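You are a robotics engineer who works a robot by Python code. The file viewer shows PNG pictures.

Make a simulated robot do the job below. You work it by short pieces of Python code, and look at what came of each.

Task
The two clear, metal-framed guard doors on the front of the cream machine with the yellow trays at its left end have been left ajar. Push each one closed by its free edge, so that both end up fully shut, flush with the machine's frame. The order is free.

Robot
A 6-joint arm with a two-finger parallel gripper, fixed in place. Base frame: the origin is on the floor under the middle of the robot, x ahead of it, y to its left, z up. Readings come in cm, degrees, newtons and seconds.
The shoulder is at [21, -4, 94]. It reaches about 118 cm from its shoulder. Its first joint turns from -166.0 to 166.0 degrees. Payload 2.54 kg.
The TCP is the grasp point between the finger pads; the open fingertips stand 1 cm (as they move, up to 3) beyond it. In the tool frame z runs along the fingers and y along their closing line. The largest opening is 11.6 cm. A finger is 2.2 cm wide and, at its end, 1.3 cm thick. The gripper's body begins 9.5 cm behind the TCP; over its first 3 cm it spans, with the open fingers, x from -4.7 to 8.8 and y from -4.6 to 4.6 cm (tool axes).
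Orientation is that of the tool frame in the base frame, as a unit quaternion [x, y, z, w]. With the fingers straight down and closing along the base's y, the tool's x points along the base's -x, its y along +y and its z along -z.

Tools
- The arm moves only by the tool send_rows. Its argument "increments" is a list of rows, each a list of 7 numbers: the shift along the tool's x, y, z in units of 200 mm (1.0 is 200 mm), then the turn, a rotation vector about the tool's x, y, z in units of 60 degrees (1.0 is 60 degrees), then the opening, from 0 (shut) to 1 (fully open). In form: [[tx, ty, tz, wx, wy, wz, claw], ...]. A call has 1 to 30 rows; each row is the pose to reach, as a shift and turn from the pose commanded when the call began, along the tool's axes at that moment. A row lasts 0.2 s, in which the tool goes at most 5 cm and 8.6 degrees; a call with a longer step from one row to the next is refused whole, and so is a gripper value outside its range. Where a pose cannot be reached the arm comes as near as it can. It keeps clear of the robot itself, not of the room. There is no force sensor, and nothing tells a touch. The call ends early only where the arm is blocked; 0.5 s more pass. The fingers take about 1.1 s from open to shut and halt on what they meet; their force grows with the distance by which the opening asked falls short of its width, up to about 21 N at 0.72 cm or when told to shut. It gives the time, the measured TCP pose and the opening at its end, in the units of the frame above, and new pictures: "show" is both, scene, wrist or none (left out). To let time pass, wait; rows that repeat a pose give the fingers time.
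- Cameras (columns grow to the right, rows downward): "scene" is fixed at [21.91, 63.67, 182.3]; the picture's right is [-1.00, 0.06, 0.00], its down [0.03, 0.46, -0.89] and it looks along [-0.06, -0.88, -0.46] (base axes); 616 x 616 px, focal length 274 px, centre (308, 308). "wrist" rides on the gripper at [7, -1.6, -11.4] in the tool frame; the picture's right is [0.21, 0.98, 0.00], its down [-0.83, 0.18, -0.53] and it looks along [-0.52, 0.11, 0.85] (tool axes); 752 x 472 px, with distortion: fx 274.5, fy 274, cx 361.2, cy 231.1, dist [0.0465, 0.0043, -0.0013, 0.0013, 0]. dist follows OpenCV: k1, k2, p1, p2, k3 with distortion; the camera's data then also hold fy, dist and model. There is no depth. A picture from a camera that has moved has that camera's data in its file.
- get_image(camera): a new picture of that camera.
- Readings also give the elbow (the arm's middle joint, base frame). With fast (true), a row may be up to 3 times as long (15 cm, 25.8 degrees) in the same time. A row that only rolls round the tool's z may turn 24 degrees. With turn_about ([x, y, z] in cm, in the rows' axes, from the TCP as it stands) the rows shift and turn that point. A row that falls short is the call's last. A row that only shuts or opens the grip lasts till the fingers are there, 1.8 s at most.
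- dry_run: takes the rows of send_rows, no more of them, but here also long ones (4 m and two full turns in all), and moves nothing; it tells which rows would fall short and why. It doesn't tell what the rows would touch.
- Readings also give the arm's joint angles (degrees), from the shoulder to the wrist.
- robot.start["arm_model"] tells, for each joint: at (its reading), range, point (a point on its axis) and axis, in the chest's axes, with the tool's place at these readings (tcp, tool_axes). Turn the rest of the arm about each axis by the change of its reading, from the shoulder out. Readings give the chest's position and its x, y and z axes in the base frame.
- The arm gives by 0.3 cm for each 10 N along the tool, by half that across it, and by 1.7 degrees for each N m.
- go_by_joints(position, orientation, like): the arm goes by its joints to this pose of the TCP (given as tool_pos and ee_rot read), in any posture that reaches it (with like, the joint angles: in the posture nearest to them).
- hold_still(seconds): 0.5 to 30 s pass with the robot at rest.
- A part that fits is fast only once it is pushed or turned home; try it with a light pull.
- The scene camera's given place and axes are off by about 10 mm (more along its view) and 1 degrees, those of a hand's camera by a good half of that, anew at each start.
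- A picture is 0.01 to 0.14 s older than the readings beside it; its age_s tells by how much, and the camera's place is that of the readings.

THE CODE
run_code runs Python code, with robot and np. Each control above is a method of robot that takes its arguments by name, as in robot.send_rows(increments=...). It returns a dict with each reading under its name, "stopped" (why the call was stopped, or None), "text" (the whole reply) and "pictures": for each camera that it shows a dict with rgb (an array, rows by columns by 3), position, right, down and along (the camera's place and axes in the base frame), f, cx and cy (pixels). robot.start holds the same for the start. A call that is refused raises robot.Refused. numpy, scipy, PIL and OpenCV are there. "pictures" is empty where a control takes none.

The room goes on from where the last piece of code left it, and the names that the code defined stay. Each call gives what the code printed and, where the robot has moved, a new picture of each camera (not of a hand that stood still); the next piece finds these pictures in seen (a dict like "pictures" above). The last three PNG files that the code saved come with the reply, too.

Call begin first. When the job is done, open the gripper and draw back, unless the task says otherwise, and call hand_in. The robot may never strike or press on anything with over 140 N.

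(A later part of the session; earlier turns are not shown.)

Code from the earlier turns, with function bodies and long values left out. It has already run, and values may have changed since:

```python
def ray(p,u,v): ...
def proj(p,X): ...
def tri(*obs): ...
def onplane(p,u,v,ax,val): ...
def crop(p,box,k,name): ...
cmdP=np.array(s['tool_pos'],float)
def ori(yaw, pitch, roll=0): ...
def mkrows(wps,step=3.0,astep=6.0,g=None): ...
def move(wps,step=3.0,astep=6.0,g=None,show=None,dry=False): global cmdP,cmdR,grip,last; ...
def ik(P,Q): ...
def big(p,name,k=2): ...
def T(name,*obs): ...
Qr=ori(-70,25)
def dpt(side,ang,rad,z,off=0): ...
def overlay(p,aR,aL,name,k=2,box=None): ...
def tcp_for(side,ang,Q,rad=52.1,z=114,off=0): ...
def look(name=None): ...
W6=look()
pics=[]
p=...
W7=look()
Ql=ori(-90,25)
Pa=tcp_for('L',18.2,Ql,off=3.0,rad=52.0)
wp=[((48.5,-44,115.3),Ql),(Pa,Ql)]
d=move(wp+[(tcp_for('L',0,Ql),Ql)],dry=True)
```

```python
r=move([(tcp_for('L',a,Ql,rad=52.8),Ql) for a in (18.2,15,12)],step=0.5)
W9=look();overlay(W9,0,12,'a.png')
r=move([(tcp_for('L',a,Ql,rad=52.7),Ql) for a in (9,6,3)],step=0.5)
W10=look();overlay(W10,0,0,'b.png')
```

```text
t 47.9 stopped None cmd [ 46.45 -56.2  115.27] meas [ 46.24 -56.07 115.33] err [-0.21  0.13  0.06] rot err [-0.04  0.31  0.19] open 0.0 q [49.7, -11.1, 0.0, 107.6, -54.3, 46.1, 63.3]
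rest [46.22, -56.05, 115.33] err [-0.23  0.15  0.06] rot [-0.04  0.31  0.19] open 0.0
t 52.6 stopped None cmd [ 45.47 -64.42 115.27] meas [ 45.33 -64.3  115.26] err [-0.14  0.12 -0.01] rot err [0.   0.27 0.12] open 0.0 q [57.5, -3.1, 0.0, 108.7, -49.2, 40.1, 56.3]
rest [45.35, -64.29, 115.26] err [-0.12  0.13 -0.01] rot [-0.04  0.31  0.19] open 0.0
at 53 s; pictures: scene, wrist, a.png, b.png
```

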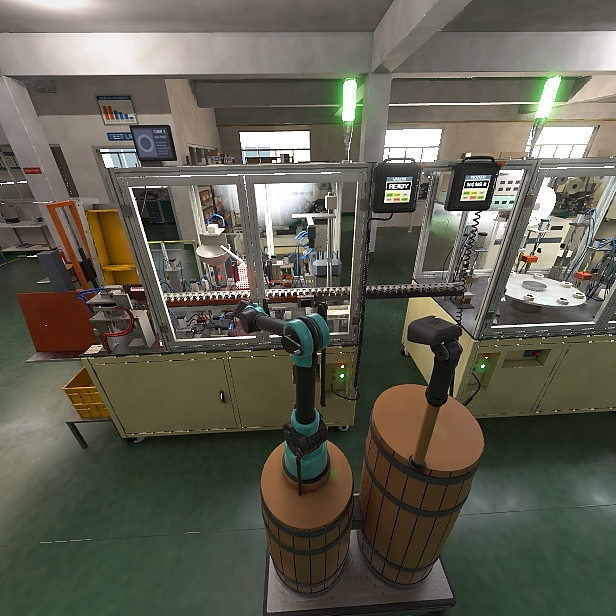

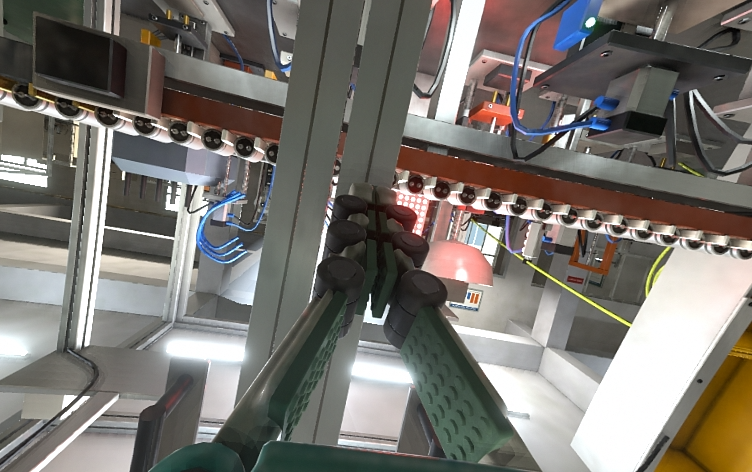

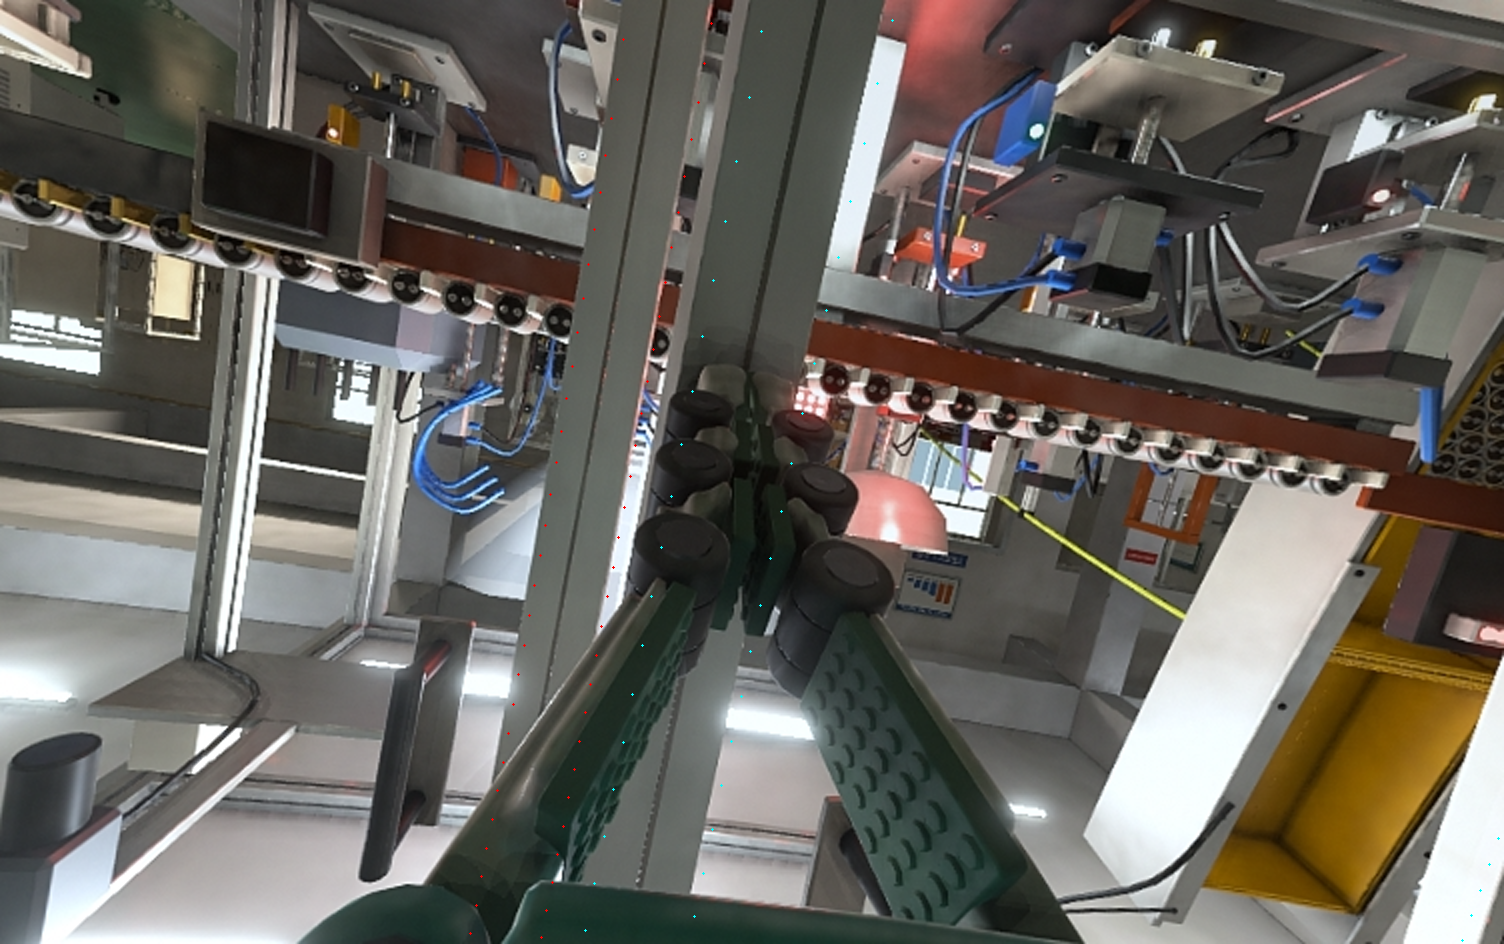

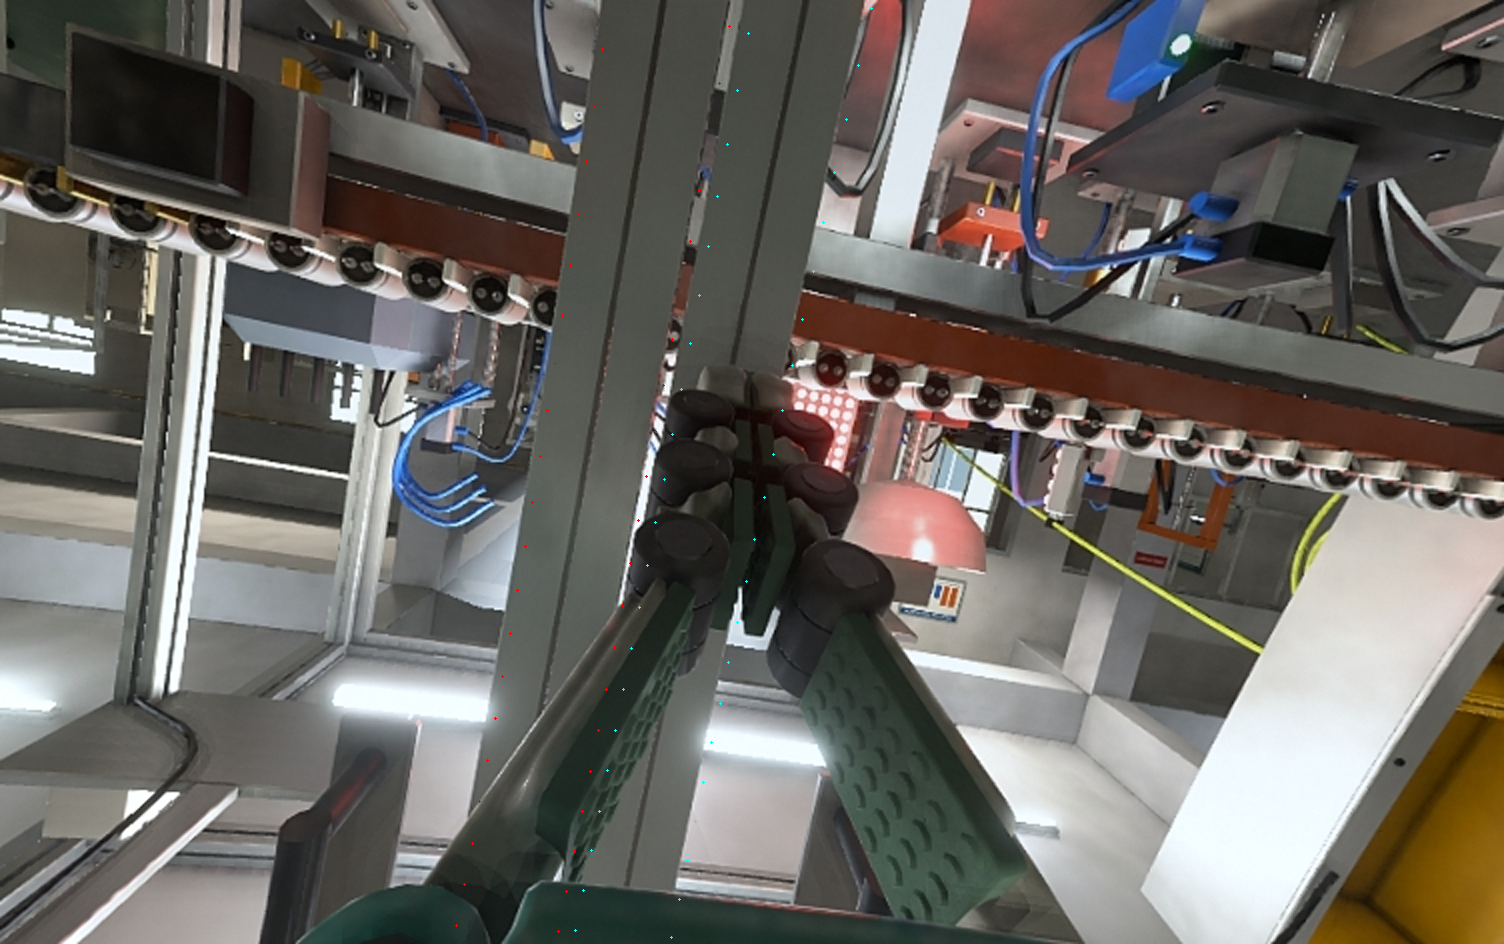

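```python
r=move([((45.3,-66.5,115.27),Ql)],step=0.4)
for i in range(5):
    r=move([(cmdP+np.array([0,-0.3,0]),Ql)],step=0.3)
    p=look()
    if p['P'][1]-cmdP[1]>0.5: break
```

```text
t 54.9 stopped None cmd [ 45.3  -66.5  115.27] meas [ 45.24 -66.22 115.25] err [-0.06  0.28 -0.02] rot err [-0.11  0.24  0.23] open 0.0 q [58.9, -0.9, 0.0, 108.8, -48.1, 39.0, 54.8]
t 55.6 stopped None cmd [ 45.3  -66.8  115.27] meas [ 45.24 -66.69 115.27] err [-0.06  0.11  0.  ] rot err [-0.04  0.31  0.19] open 0.0 q [59.1, -0.4, 0.0, 108.9, -48.0, 38.9, 54.7]
rest [45.24, -66.7, 115.26] err [-0.06  0.1  -0.01] rot [-0.04  0.31  0.19] open 0.0
t 56.9 stopped None cmd [ 45.3  -67.1  115.27] meas [ 45.31 -66.89 115.34] err [0.01 0.21 0.07] rot err [-0.04  0.31  0.19] open 0.0 q [59.3, -0.2, 0.0, 108.8, -47.8, 38.7, 54.4]
rest [45.19, -66.93, 115.29] err [-0.11  0.17  0.02] rot [-0.04  0.31  0.19] open 0.0
t 58.0 stopped None cmd [ 45.3  -67.4  115.27] meas [ 45.08 -67.21 115.43] err [-0.22  0.19  0.16] rot err [-0.04  0.31  0.19] open 0.0 q [59.5, 0.0, 0.0, 108.8, -47.6, 38.6, 54.2]
rest [45.09, -67.21, 115.43] err [-0.21  0.19  0.16] rot [-0.04  0.31  0.19] open 0.0
t 59.1 stopped None cmd [ 45.3  -67.7  115.27] meas [ 45.09 -67.22 115.43] err [-0.21  0.48  0.16] rot err [-0.11  0.29  0.01] open 0.0 q [59.5, 0.2, 0.0, 108.8, -47.7, 38.6, 54.3]
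rest [45.09, -67.22, 115.43] err [-0.21  0.48  0.16] rot [-0.11  0.29  0.01] open 0.0
t 60.2 stopped None cmd [ 45.3  -68.   115.27] meas [ 45.09 -67.23 115.45] err [-0.21  0.77  0.18] rot err [0.29 0.34 0.07] open 0.0 q [59.6, 0.2, 0.0, 108.6, -47.1, 38.8, 53.8]
rest [45.09, -67.23, 115.45] err [-0.21  0.77  0.18] rot [0.07 0.34 0.07] open 0.0
at 61 s; pictures: scene, wrist
```

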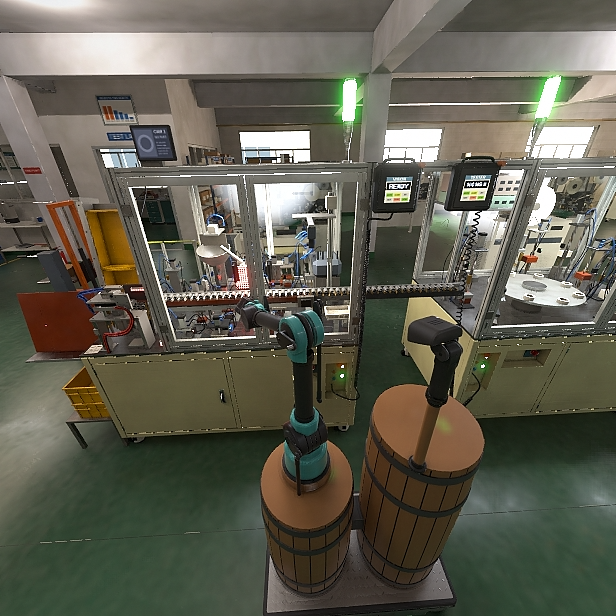

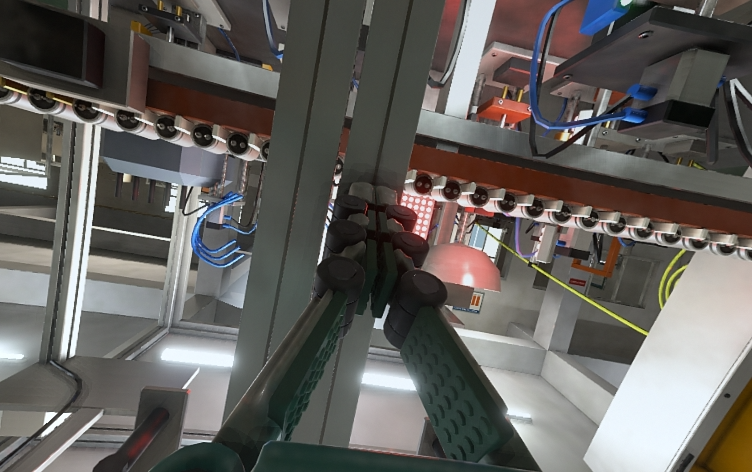

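```python
r=move([((45.3,-64,115.3),Ql),((45,-46,116),Ql)],step=1.5)
wp=[((44,-38,120),ori(-90,50))]
d=move(wp,dry=True)
if 'every row' in d['text']: r=move(wp,step=1.5,astep=3)
r=move([(cmdP,None)],g=1.0)
robot.hold_still(seconds=5)
W11=look();big(W11,'a.png')
S11=robot.get_image(camera='scene')['pictures']['scene'];crop(S11,(80,70,430,450),3,'b.png')
crop(W11,(250,0,480,170),6,'c.png')
```

```text
t 64.6 stopped None cmd [ 45. -46. 116.] meas [ 45.07 -45.68 116.11] err [0.07 0.32 0.11] rot err [-0.18  0.31  0.19] open 0.0 q [39.1, -23.5, 0.0, 102.2, -59.2, 55.1, 70.9]
5 every row is in reach
t 67.6 stopped None cmd [ 44. -38. 120.] meas [ 43.94 -37.97 120.1 ] err [-0.06  0.03  0.1 ] rot err [-0.02  0.03  0.08] open 0.0 q [38.2, -26.6, 0.0, 82.6, -33.5, 66.5, 58.9]
t 69.2 stopped None cmd [ 44. -38. 120.] meas [ 43.97 -37.95 120.08] err [-0.03  0.05  0.08] rot err [-0.13  0.13  0.12] open 11.57 q [38.2, -26.5, 0.0, 82.6, -33.4, 66.7, 58.8]
rest [43.97, -37.96, 120.08] err [-0.03  0.04  0.08] rot [-0.13  0.13  0.12] open 11.57
at 75 s; pictures: scene, wrist, a.png, b.png, c.png
```

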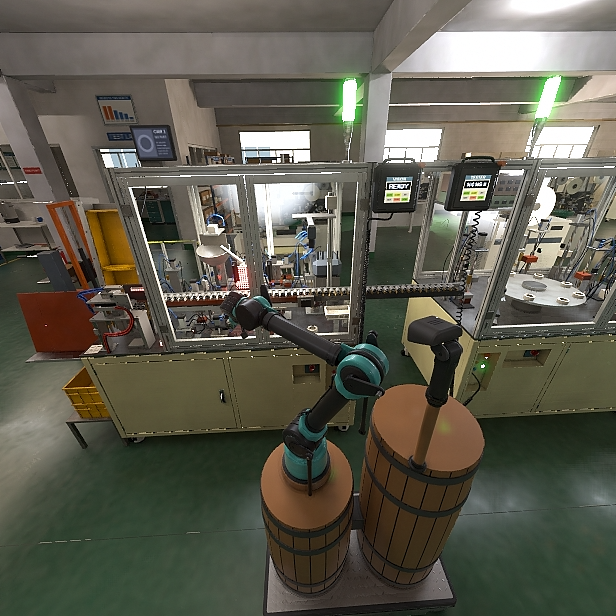

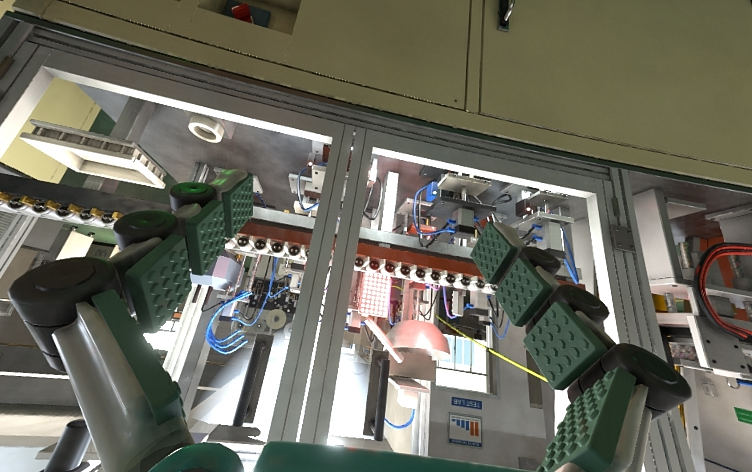

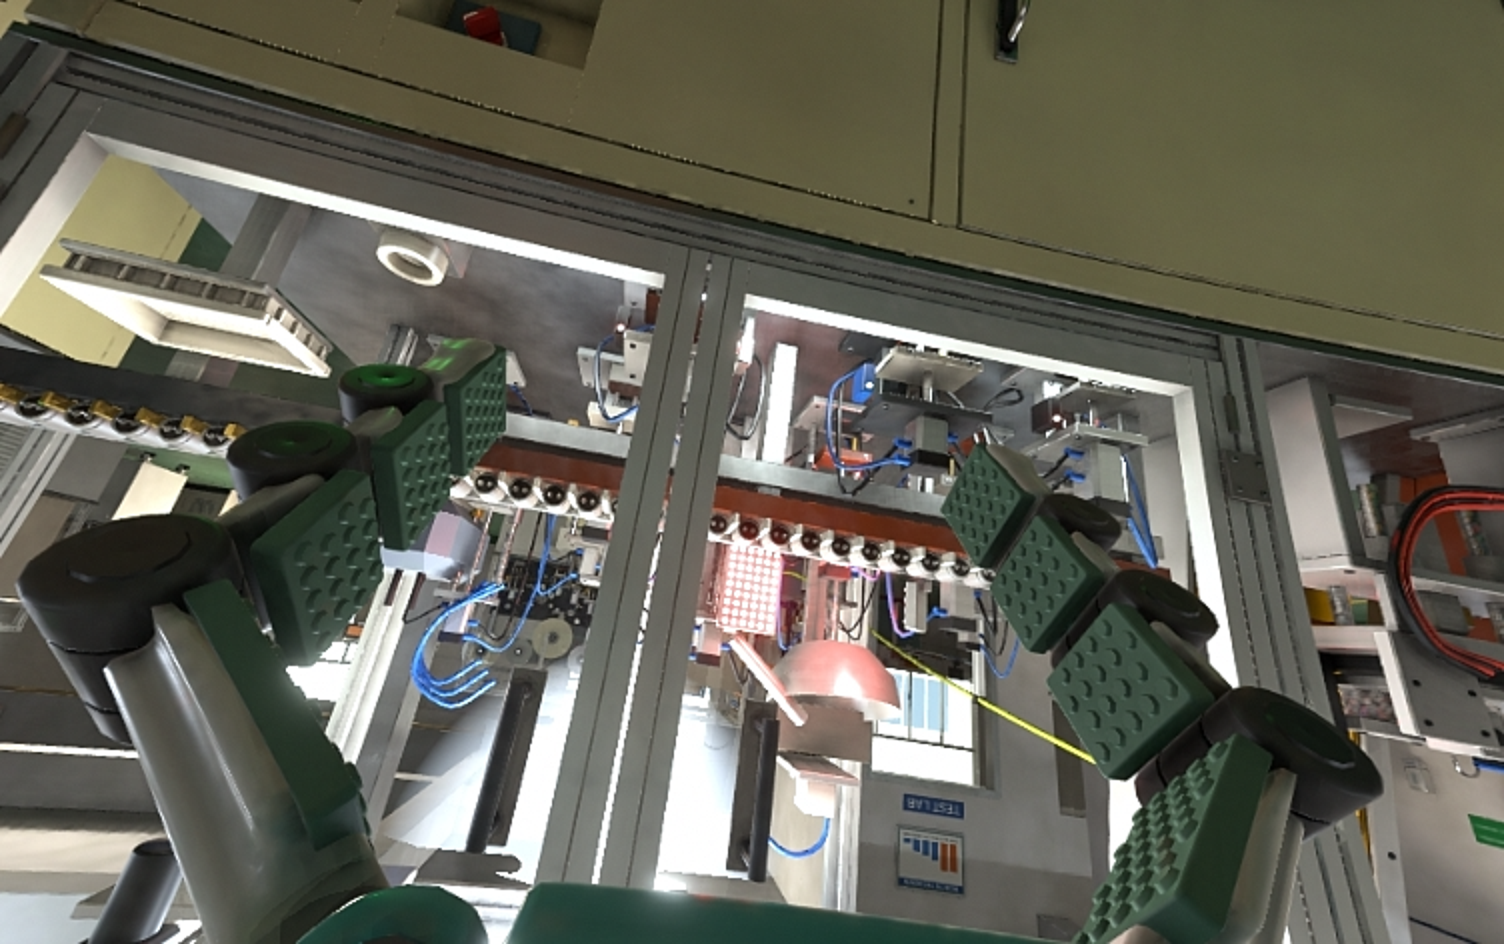

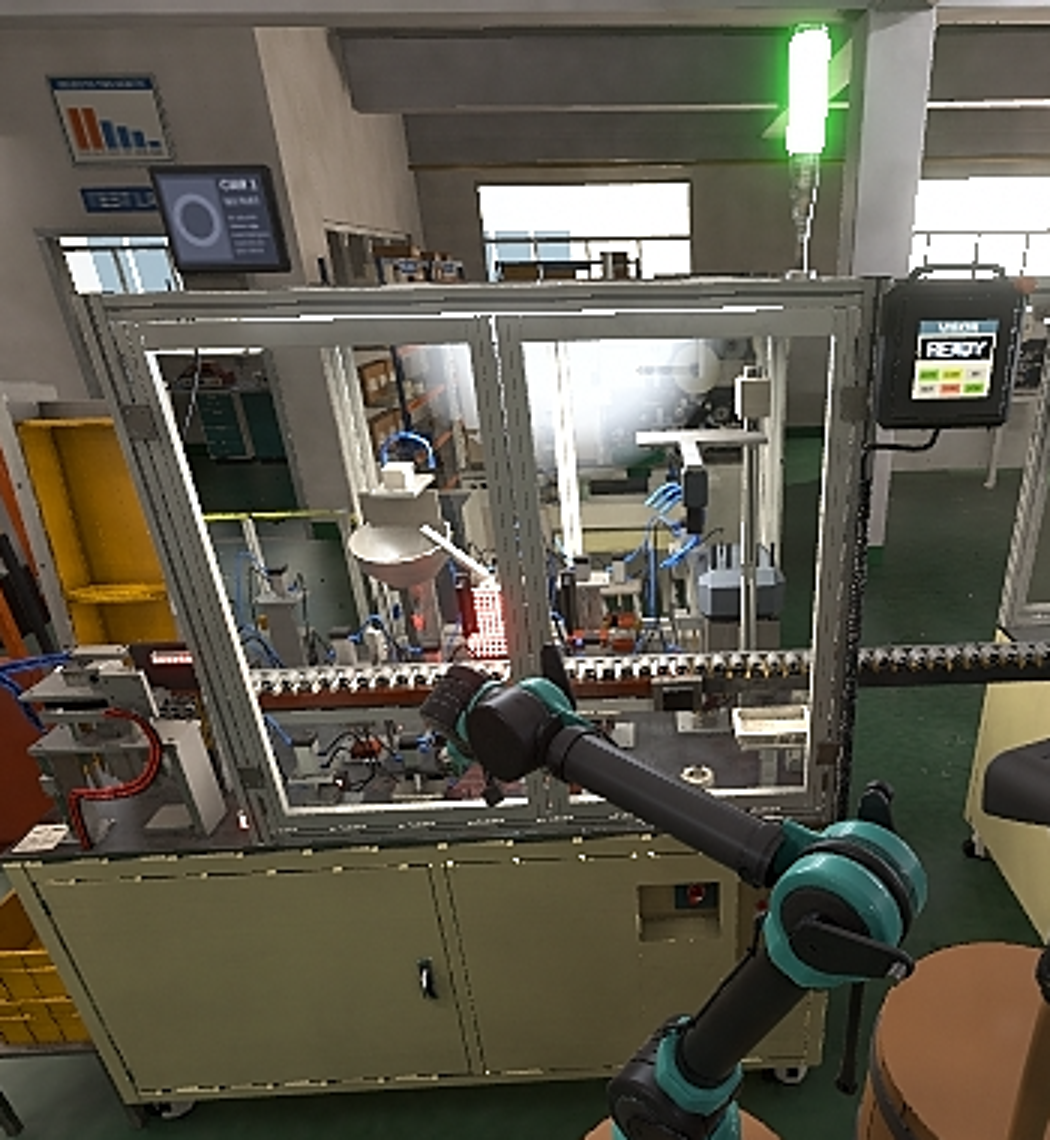

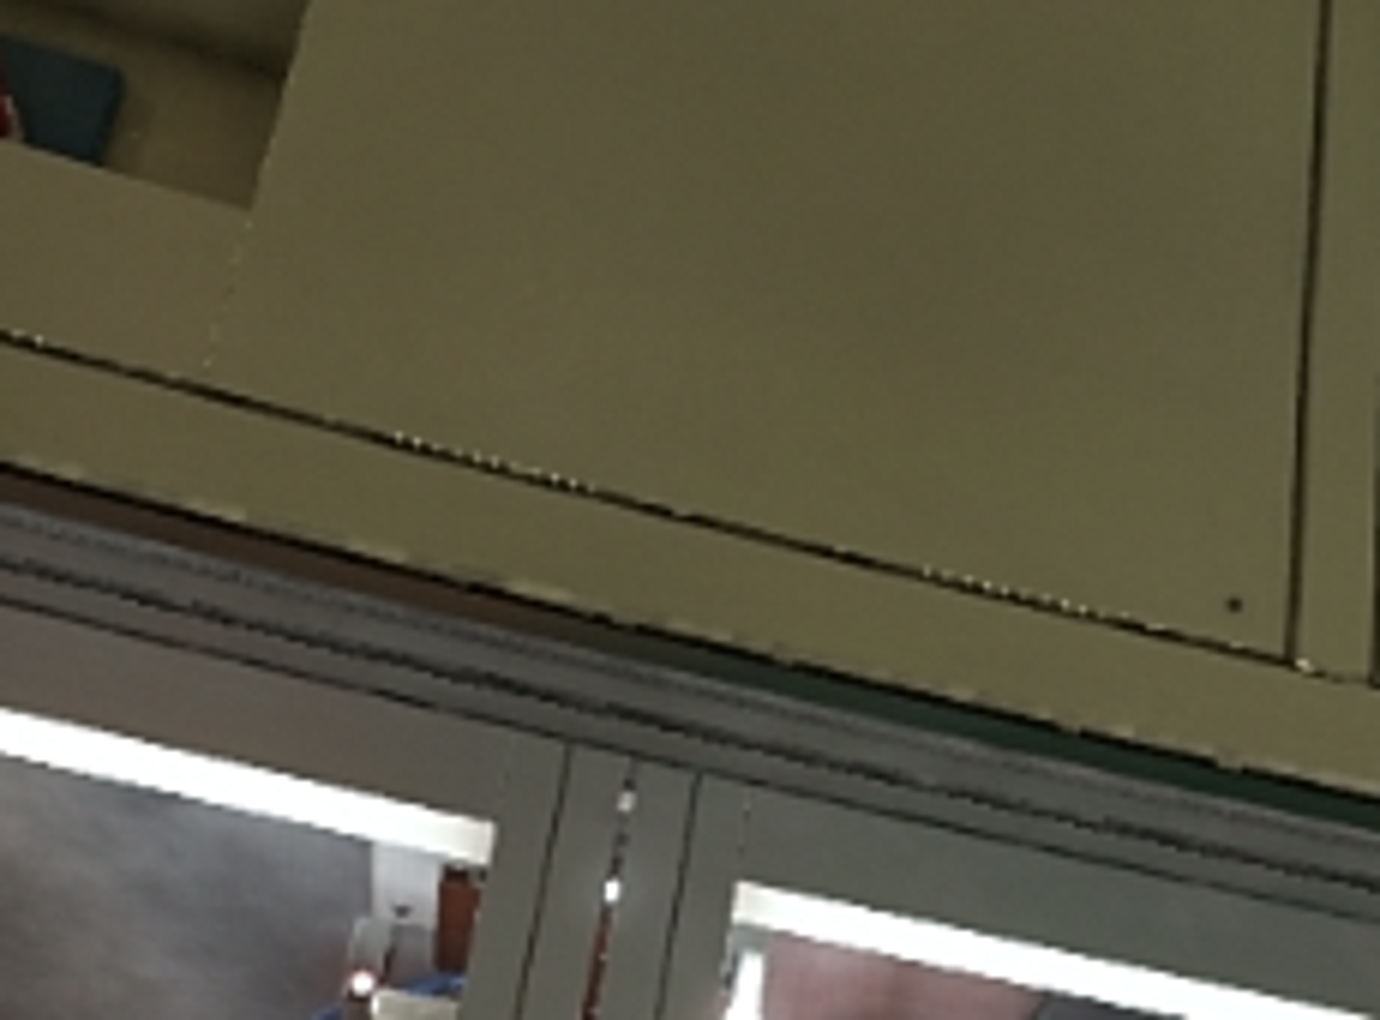

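Request:
hand_in()

```text
Handed in.
```

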